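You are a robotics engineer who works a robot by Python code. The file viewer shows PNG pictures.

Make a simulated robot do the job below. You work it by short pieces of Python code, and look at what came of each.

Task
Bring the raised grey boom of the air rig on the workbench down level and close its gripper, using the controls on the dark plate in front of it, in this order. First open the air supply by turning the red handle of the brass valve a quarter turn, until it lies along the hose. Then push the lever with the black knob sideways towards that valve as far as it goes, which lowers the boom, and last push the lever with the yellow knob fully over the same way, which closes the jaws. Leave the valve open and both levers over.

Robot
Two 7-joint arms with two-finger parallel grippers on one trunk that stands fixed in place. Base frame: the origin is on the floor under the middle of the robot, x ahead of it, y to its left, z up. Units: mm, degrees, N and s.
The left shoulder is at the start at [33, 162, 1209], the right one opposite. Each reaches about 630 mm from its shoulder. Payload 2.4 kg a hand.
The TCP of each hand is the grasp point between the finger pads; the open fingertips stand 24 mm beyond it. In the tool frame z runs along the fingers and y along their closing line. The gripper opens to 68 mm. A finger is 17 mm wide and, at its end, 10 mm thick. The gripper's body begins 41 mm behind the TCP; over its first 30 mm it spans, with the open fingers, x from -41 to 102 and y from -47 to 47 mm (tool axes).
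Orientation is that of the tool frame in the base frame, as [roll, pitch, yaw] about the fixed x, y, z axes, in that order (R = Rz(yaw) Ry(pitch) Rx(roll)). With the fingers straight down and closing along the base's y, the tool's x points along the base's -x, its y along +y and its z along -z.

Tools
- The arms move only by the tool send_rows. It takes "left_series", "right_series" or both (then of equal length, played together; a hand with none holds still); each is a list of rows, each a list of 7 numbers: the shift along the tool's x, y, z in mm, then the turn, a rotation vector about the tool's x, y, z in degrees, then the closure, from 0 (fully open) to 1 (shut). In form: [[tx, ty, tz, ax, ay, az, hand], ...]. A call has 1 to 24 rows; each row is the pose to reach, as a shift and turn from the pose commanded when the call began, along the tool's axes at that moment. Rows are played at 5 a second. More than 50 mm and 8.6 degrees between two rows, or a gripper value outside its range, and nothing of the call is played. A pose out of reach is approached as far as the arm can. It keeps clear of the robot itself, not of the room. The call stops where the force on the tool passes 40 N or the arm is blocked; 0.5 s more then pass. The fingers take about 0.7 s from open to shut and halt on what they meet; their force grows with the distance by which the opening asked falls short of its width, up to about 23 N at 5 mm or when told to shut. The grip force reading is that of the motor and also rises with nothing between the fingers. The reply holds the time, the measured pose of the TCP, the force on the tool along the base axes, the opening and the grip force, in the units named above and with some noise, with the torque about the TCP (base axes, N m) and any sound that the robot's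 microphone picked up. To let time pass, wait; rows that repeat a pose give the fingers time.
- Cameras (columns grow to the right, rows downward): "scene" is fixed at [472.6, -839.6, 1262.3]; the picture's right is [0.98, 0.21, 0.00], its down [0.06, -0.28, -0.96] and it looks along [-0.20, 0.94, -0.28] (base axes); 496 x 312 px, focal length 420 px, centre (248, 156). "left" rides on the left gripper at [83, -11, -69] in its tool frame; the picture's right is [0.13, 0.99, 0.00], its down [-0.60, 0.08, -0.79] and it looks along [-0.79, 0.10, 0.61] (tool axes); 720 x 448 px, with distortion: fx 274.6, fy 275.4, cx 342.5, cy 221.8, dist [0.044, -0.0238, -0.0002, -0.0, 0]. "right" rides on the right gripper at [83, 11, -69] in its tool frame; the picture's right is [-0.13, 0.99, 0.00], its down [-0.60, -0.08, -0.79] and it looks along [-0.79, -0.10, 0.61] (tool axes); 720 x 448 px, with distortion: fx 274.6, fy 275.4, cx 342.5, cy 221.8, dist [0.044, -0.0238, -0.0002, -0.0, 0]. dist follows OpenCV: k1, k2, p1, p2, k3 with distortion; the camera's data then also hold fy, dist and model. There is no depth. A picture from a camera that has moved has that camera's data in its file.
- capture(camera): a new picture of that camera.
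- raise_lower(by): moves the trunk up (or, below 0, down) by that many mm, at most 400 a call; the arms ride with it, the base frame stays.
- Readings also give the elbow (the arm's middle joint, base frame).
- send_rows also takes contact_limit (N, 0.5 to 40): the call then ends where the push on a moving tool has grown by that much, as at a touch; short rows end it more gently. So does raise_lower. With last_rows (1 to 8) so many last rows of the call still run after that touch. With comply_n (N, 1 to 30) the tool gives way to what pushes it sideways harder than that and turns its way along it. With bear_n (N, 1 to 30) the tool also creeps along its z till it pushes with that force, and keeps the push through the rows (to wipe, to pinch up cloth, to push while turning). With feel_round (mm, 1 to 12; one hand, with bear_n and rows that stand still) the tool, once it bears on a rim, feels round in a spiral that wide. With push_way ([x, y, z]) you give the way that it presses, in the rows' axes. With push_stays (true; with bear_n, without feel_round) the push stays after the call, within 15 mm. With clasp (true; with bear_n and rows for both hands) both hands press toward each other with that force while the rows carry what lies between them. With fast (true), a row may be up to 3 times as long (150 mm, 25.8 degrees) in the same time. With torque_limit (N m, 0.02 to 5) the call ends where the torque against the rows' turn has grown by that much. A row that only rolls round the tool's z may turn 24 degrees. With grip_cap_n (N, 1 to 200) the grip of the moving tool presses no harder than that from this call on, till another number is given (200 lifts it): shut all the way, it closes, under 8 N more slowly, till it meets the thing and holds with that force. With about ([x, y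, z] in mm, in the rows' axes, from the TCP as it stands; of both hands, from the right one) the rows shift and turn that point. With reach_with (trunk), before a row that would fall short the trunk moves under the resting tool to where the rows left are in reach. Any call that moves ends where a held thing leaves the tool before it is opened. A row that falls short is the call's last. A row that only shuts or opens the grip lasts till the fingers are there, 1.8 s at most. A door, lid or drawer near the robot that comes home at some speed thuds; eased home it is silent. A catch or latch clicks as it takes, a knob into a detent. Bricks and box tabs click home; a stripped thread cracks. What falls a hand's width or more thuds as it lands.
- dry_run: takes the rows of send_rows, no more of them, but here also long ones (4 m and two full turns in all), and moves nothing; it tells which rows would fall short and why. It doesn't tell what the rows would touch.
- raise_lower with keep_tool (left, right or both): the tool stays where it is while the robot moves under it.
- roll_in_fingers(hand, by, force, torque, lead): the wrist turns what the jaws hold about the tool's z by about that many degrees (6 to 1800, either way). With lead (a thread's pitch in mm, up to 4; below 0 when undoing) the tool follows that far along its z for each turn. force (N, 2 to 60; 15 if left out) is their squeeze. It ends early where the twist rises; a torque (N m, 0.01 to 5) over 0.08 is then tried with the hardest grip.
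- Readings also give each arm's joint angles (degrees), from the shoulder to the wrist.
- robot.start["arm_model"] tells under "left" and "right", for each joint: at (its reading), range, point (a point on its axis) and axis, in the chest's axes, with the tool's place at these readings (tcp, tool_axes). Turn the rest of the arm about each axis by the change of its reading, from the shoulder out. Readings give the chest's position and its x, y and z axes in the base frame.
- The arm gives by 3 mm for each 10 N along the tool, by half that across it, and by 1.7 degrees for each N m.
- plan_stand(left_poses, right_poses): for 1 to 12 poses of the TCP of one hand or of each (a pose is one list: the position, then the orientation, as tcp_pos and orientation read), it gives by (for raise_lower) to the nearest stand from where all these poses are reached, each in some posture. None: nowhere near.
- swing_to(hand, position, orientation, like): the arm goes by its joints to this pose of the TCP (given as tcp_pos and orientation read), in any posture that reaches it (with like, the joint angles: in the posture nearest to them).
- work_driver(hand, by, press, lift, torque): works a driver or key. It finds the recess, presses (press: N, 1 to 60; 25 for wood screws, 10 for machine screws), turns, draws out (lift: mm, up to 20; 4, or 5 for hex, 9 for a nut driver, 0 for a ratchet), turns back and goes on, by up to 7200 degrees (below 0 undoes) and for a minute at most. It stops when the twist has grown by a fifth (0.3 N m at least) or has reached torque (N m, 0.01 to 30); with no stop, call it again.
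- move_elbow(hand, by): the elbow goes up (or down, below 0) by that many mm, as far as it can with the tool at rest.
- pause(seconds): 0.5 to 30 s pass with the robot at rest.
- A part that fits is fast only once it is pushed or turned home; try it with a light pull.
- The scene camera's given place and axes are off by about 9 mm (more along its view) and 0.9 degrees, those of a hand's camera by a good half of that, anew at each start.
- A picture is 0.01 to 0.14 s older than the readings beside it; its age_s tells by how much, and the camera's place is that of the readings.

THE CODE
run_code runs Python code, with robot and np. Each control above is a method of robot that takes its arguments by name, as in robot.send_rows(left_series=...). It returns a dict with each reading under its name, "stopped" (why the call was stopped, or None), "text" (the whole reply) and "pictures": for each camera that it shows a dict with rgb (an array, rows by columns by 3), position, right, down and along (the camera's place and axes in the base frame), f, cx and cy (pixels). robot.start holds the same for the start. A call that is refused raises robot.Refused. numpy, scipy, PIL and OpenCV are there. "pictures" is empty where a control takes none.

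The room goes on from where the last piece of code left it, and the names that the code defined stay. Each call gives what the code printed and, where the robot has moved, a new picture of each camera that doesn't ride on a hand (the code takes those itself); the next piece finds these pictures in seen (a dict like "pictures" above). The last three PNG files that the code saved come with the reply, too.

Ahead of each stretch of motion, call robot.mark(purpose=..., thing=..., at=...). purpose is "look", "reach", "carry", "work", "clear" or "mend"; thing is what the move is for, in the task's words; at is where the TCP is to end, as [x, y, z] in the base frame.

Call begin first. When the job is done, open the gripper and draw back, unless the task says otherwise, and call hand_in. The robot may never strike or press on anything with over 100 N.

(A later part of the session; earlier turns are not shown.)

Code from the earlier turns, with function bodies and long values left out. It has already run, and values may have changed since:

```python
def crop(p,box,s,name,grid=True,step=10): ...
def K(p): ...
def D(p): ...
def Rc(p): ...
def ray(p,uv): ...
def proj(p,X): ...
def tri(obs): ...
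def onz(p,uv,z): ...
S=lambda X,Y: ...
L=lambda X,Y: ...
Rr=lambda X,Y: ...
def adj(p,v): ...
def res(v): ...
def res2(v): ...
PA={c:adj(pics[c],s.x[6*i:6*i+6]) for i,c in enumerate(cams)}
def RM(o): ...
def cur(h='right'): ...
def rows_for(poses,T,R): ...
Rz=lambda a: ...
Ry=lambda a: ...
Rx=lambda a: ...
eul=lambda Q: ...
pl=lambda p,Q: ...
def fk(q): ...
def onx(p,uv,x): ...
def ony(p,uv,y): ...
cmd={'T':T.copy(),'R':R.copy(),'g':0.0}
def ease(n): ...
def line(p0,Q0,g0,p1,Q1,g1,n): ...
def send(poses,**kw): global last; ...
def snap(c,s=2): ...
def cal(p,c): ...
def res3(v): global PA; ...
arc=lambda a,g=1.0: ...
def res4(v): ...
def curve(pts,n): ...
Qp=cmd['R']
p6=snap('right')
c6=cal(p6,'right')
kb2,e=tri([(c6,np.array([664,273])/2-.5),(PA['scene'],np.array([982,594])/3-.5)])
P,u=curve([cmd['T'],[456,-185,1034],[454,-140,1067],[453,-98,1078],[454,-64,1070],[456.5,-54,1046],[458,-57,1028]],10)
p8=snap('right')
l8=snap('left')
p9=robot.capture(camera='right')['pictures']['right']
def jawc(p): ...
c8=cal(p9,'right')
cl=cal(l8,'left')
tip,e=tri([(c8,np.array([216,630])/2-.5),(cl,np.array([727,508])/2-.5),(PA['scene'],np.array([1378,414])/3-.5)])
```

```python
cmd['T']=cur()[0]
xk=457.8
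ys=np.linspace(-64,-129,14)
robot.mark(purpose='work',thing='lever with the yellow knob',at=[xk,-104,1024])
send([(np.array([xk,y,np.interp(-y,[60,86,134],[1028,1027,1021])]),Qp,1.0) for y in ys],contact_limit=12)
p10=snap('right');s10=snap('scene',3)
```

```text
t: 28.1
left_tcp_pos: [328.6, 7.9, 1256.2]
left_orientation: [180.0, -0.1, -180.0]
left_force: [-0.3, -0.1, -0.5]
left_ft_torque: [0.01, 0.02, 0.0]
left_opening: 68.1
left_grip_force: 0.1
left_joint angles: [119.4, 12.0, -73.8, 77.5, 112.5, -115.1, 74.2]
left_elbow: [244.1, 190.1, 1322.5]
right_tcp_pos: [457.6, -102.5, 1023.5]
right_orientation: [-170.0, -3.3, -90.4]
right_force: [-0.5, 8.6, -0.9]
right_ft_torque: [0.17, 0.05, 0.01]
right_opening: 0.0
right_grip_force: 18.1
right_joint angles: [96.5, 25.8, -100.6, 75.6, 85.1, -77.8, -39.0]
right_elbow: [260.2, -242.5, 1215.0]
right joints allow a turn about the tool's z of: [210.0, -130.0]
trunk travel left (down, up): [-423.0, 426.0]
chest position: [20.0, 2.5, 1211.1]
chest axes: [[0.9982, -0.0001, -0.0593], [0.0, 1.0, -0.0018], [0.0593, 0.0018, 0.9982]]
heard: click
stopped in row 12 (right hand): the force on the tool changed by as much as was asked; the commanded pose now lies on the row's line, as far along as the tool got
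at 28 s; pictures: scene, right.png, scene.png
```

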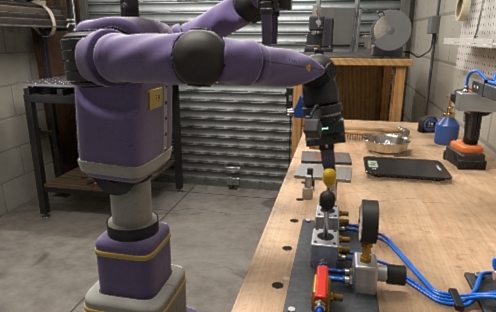

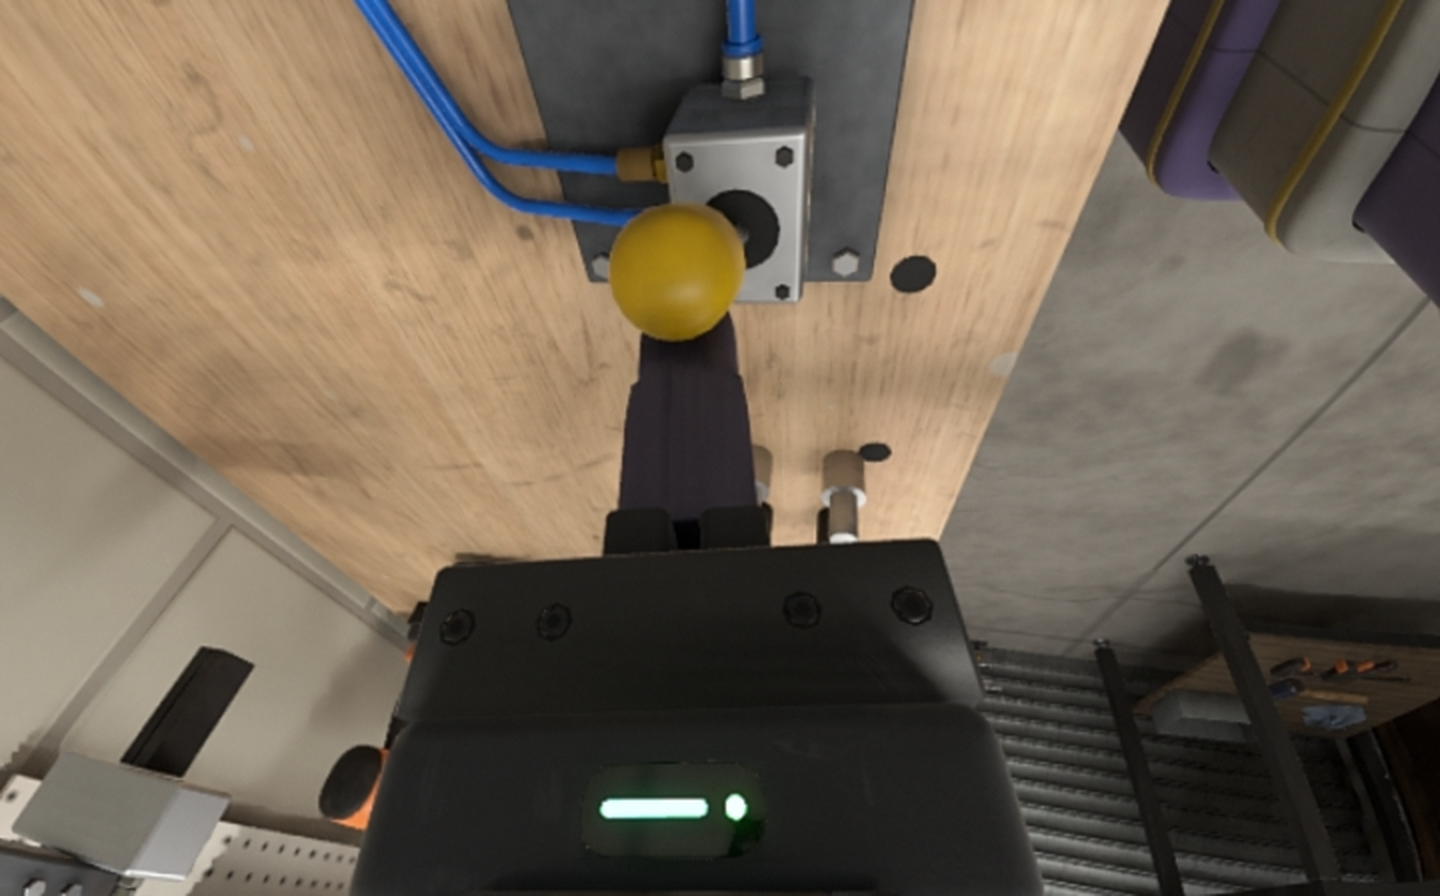

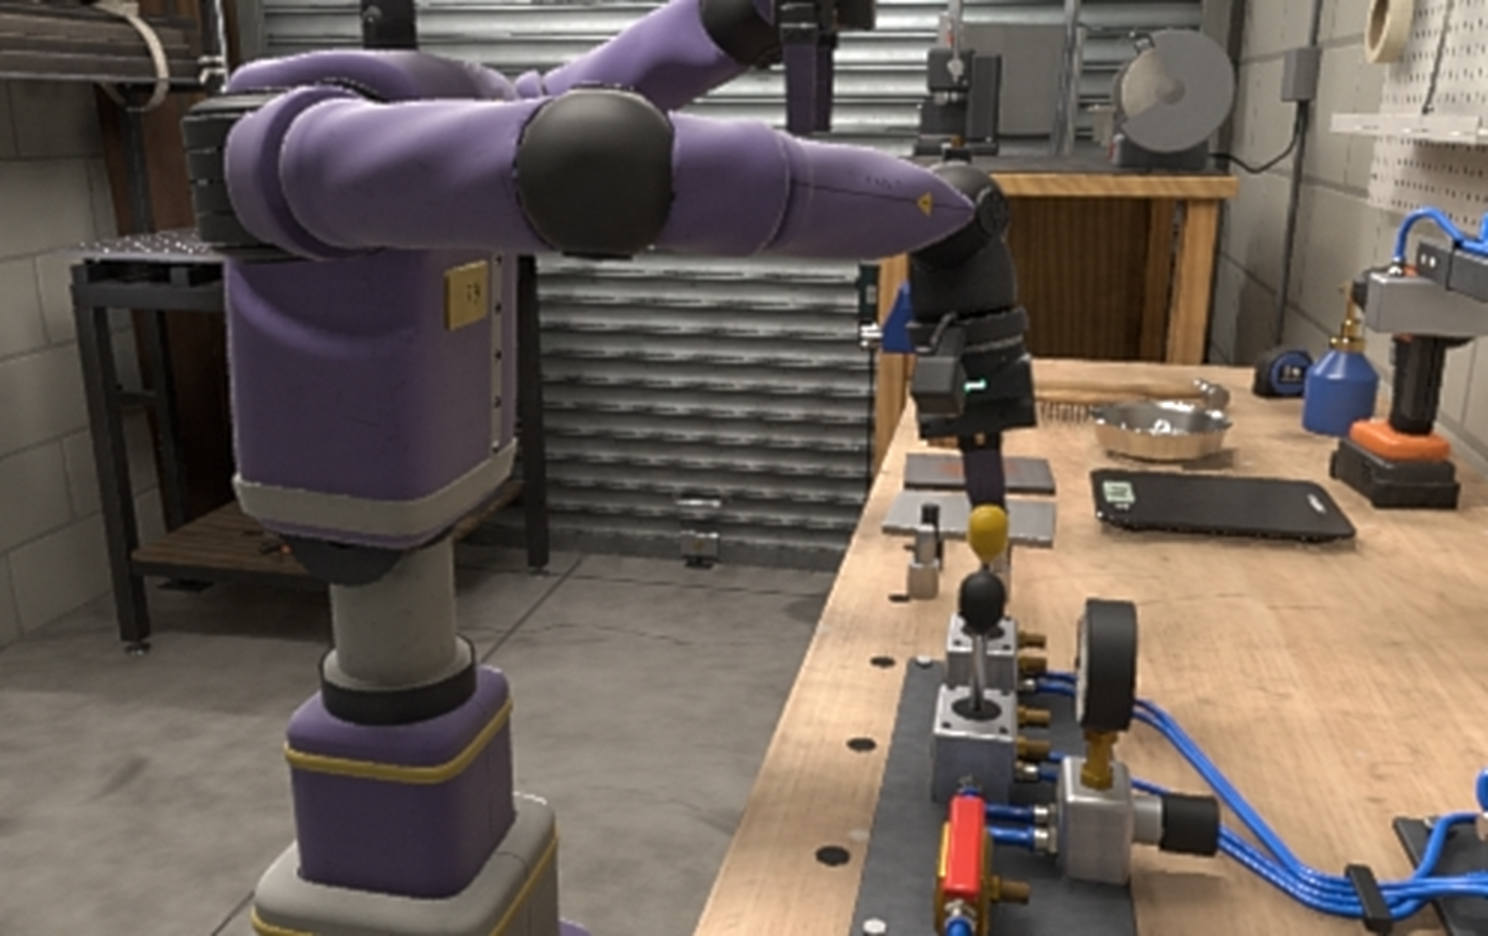

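```python
cmd['R']=Qp;cmd['T']=np.array([457.8,-106,1023.5])
P,u=curve([cmd['T'],[456,-92,1037],[445,-98,1078],[405,-160,1115],[345,-250,1135]],10)
ps=[(p,Qp,float(np.interp(v,[0.25,0.85],[1,0]))) for p,v in zip(P,u)]
d=robot.dry_run(right_series=rows_for(ps,cmd['T'],cmd['R']))['text'];print(d,P)
if d.startswith('every row'):
    robot.mark(purpose='clear',thing='lever with the yellow knob',at=[float(v) for v in P[-1]])
    send(ps)
p11=snap('right');s11=snap('scene',3);l11=snap('left')
```

```text
every row is in reach [[ 456.7  -93.7 1032.8]
 [ 453.1  -93.  1051.9]
 [ 445.1  -97.9 1077.8]
 [ 432.  -114.8 1095.6]
 [ 414.2 -145.  1109.7]
 [ 396.5 -172.9 1119.3]
 [ 379.8 -198.2 1126.8]
 [ 364.9 -220.5 1131.7]
 [ 353.  -238.1 1134.2]
 [ 345.  -250.  1135. ]]
t: 31.1
left_tcp_pos: [327.8, 4.5, 1256.6]
left_orientation: [179.8, -0.1, -180.0]
left_force: [0.4, 0.8, 0.3]
left_ft_torque: [0.02, 0.0, -0.02]
left_opening: 68.1
left_grip_force: 0.0
left_joint angles: [119.3, 12.4, -73.8, 77.6, 112.4, -115.2, 74.0]
left_elbow: [243.1, 191.3, 1319.5]
right_tcp_pos: [346.3, -249.0, 1134.8]
right_orientation: [-170.2, -4.0, -90.8]
right_force: [0.0, 0.8, 0.4]
right_ft_torque: [0.01, 0.0, -0.02]
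right_opening: 67.9
right_grip_force: 0.0
right_joint angles: [114.8, 67.0, -94.5, 111.7, 93.6, -96.9, -45.4]
right_elbow: [143.5, -369.2, 1250.8]
right joints allow a turn about the tool's z of: [210.0, -120.0]
trunk travel left (down, up): [-423.0, 426.0]
chest position: [18.6, -3.4, 1210.5]
chest axes: [[0.9983, 0.0001, -0.0585], [0.0, 1.0, 0.0017], [0.0585, -0.0017, 0.9983]]
at 31 s; pictures: scene, right.png, scene.png, left.png
```

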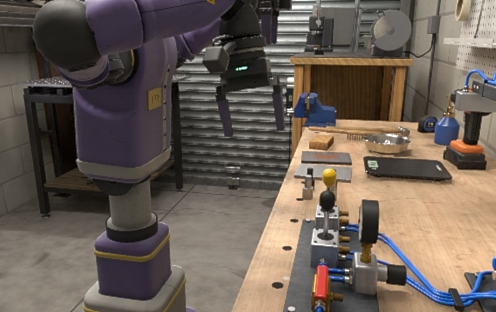

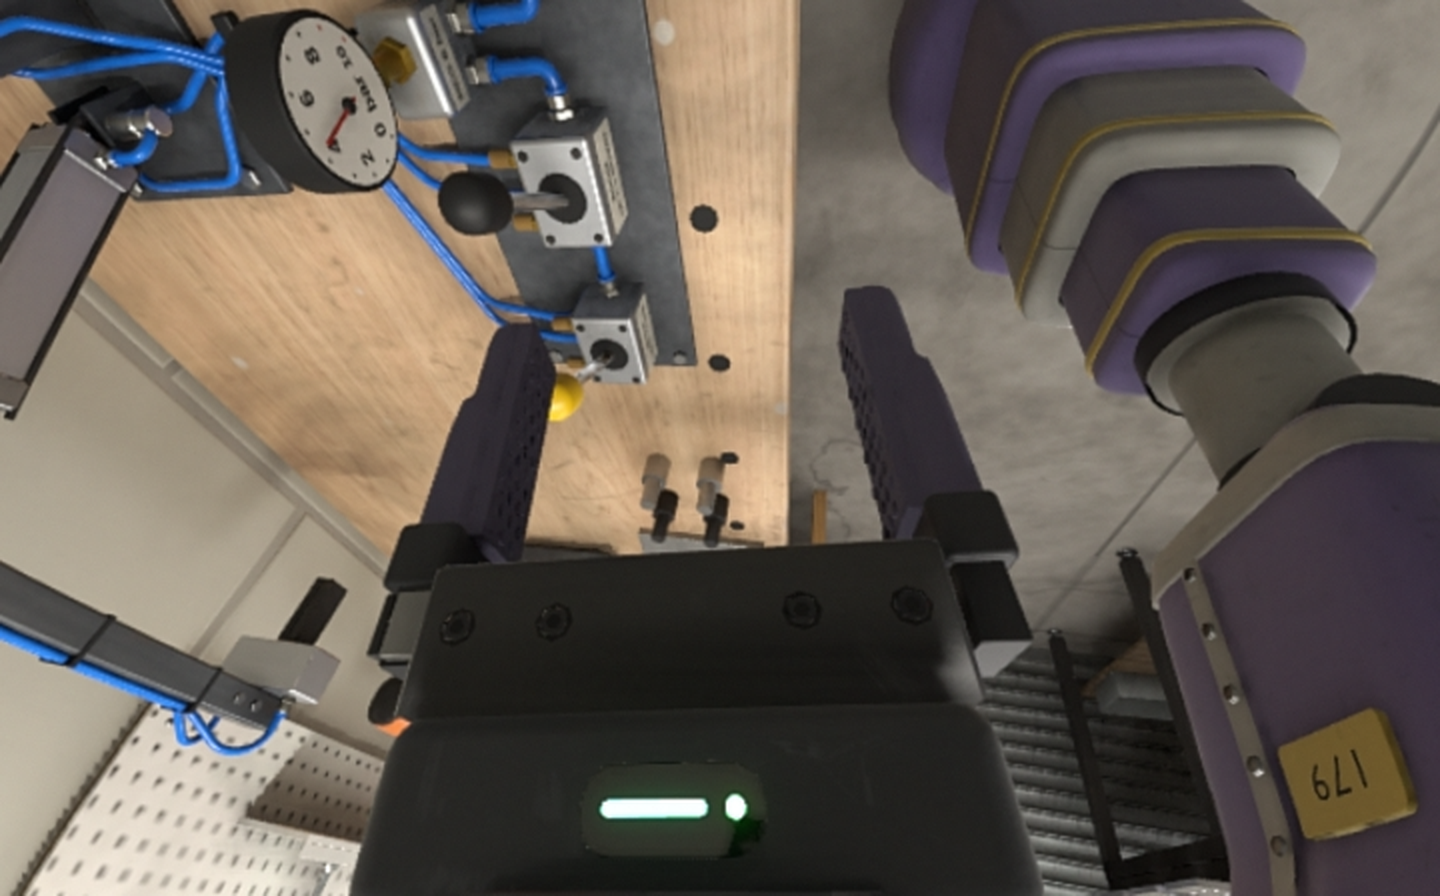

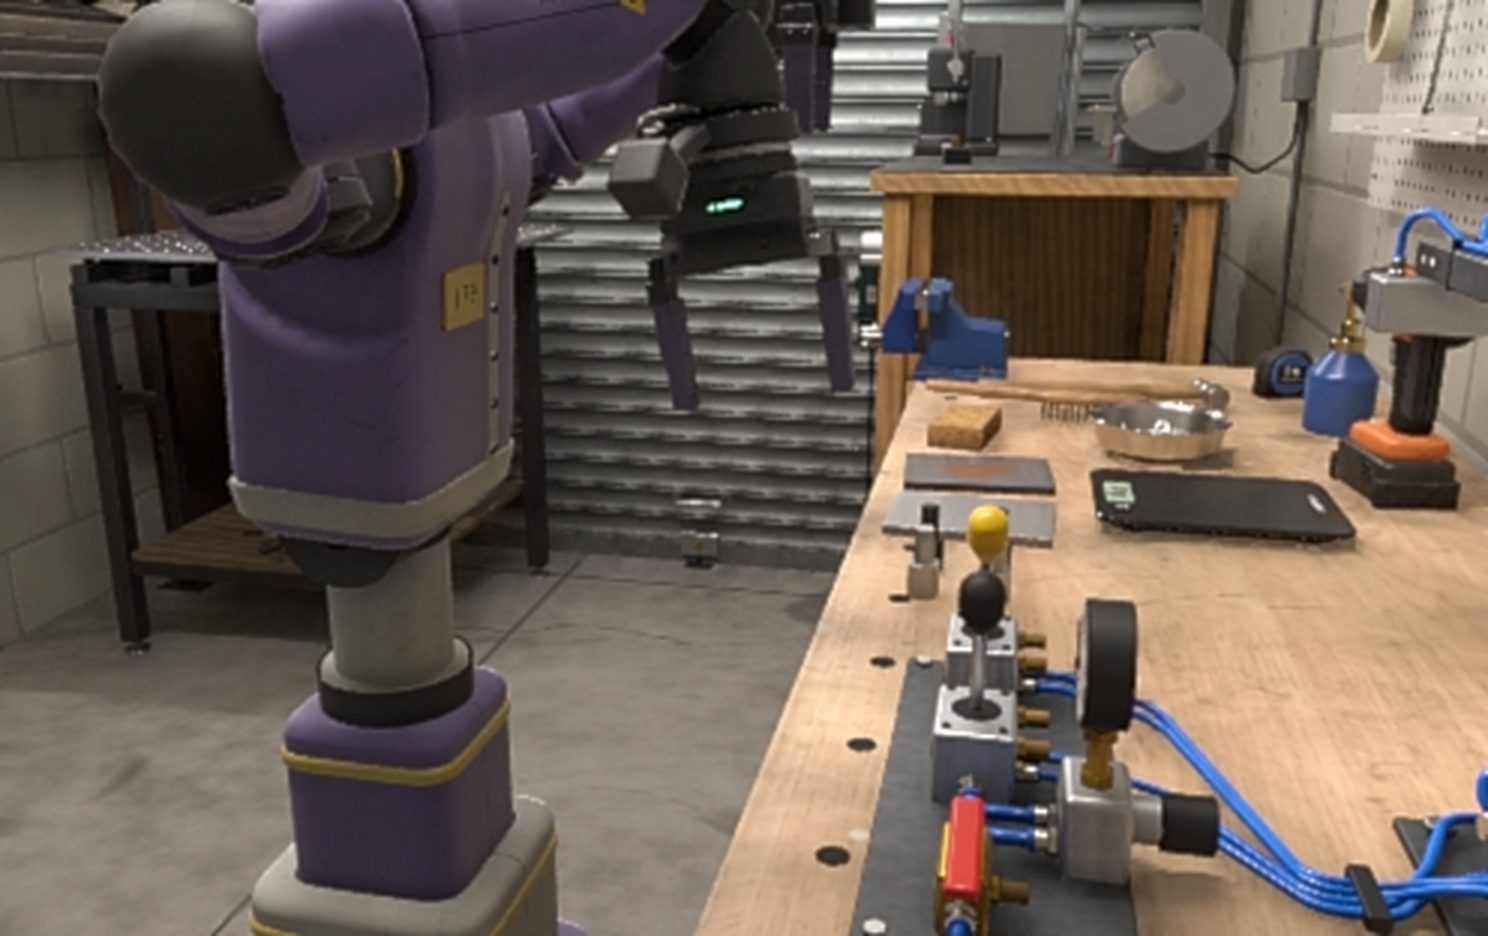

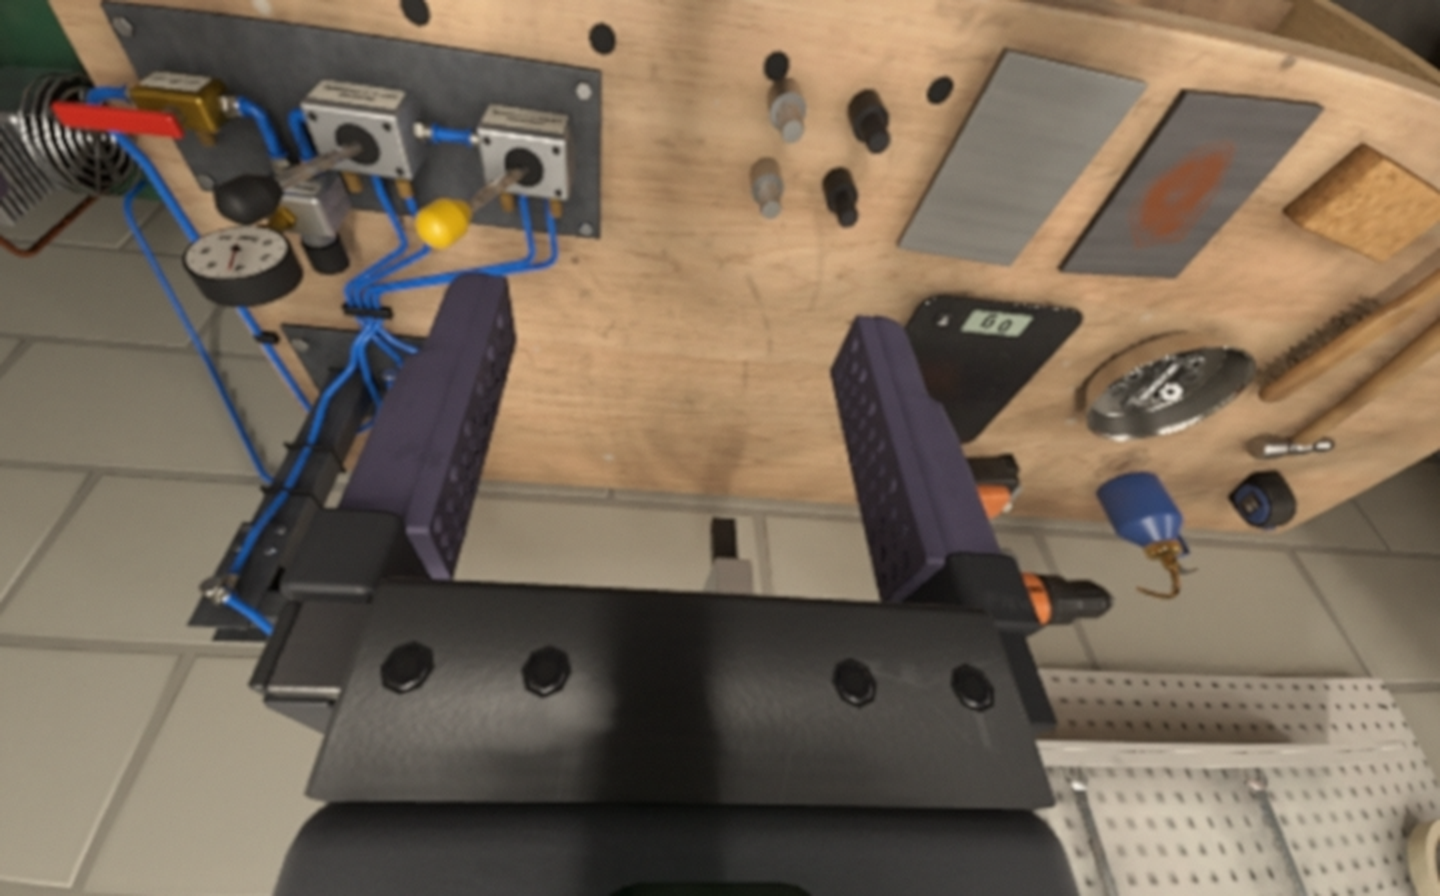

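```python
c=cal(p11,'right');cl=cal(l11,'left')
A,B=[onx(c,np.array(uv)/2-.5,735) for uv in ((2,562),(215,667))]
print('boom',A,B,np.degrees(np.arctan2(B[2]-A[2],B[1]-A[1])))
A,B=[onz(cl,np.array(uv)/2-.5,936) for uv in ((60,113),(176,126))]
print('handle off the hose line',np.degrees(np.arctan2(B[0]-A[0],B[1]-A[1])))
for nm,k,b in (('black',(243,199),(358,144)),('yellow',(440,224),(524,166))):
    A,B=onx(cl,np.array(k)/2-.5,459),onx(cl,np.array(b)/2-.5,459);print(nm,A,B,np.degrees(np.arctan2(B[1]-A[1],A[2]-B[2])))
```

```text
boom [ 735.  -113.5 1133.2] [ 735.    39.7 1132.2] -0.3937820874884187
handle off the hose line 0.35851117765121626
black [ 459.  -238.2 1011.4] [ 459.  -201.2  932.5] 25.13502826645433
yellow [ 459.  -128.8 1012. ] [459.  -92.4 931. ] 24.165574945612153
at 31 s; pictures: none, as the robot has not moved
```

Request:
hand_in()

```text
Handed in.
```

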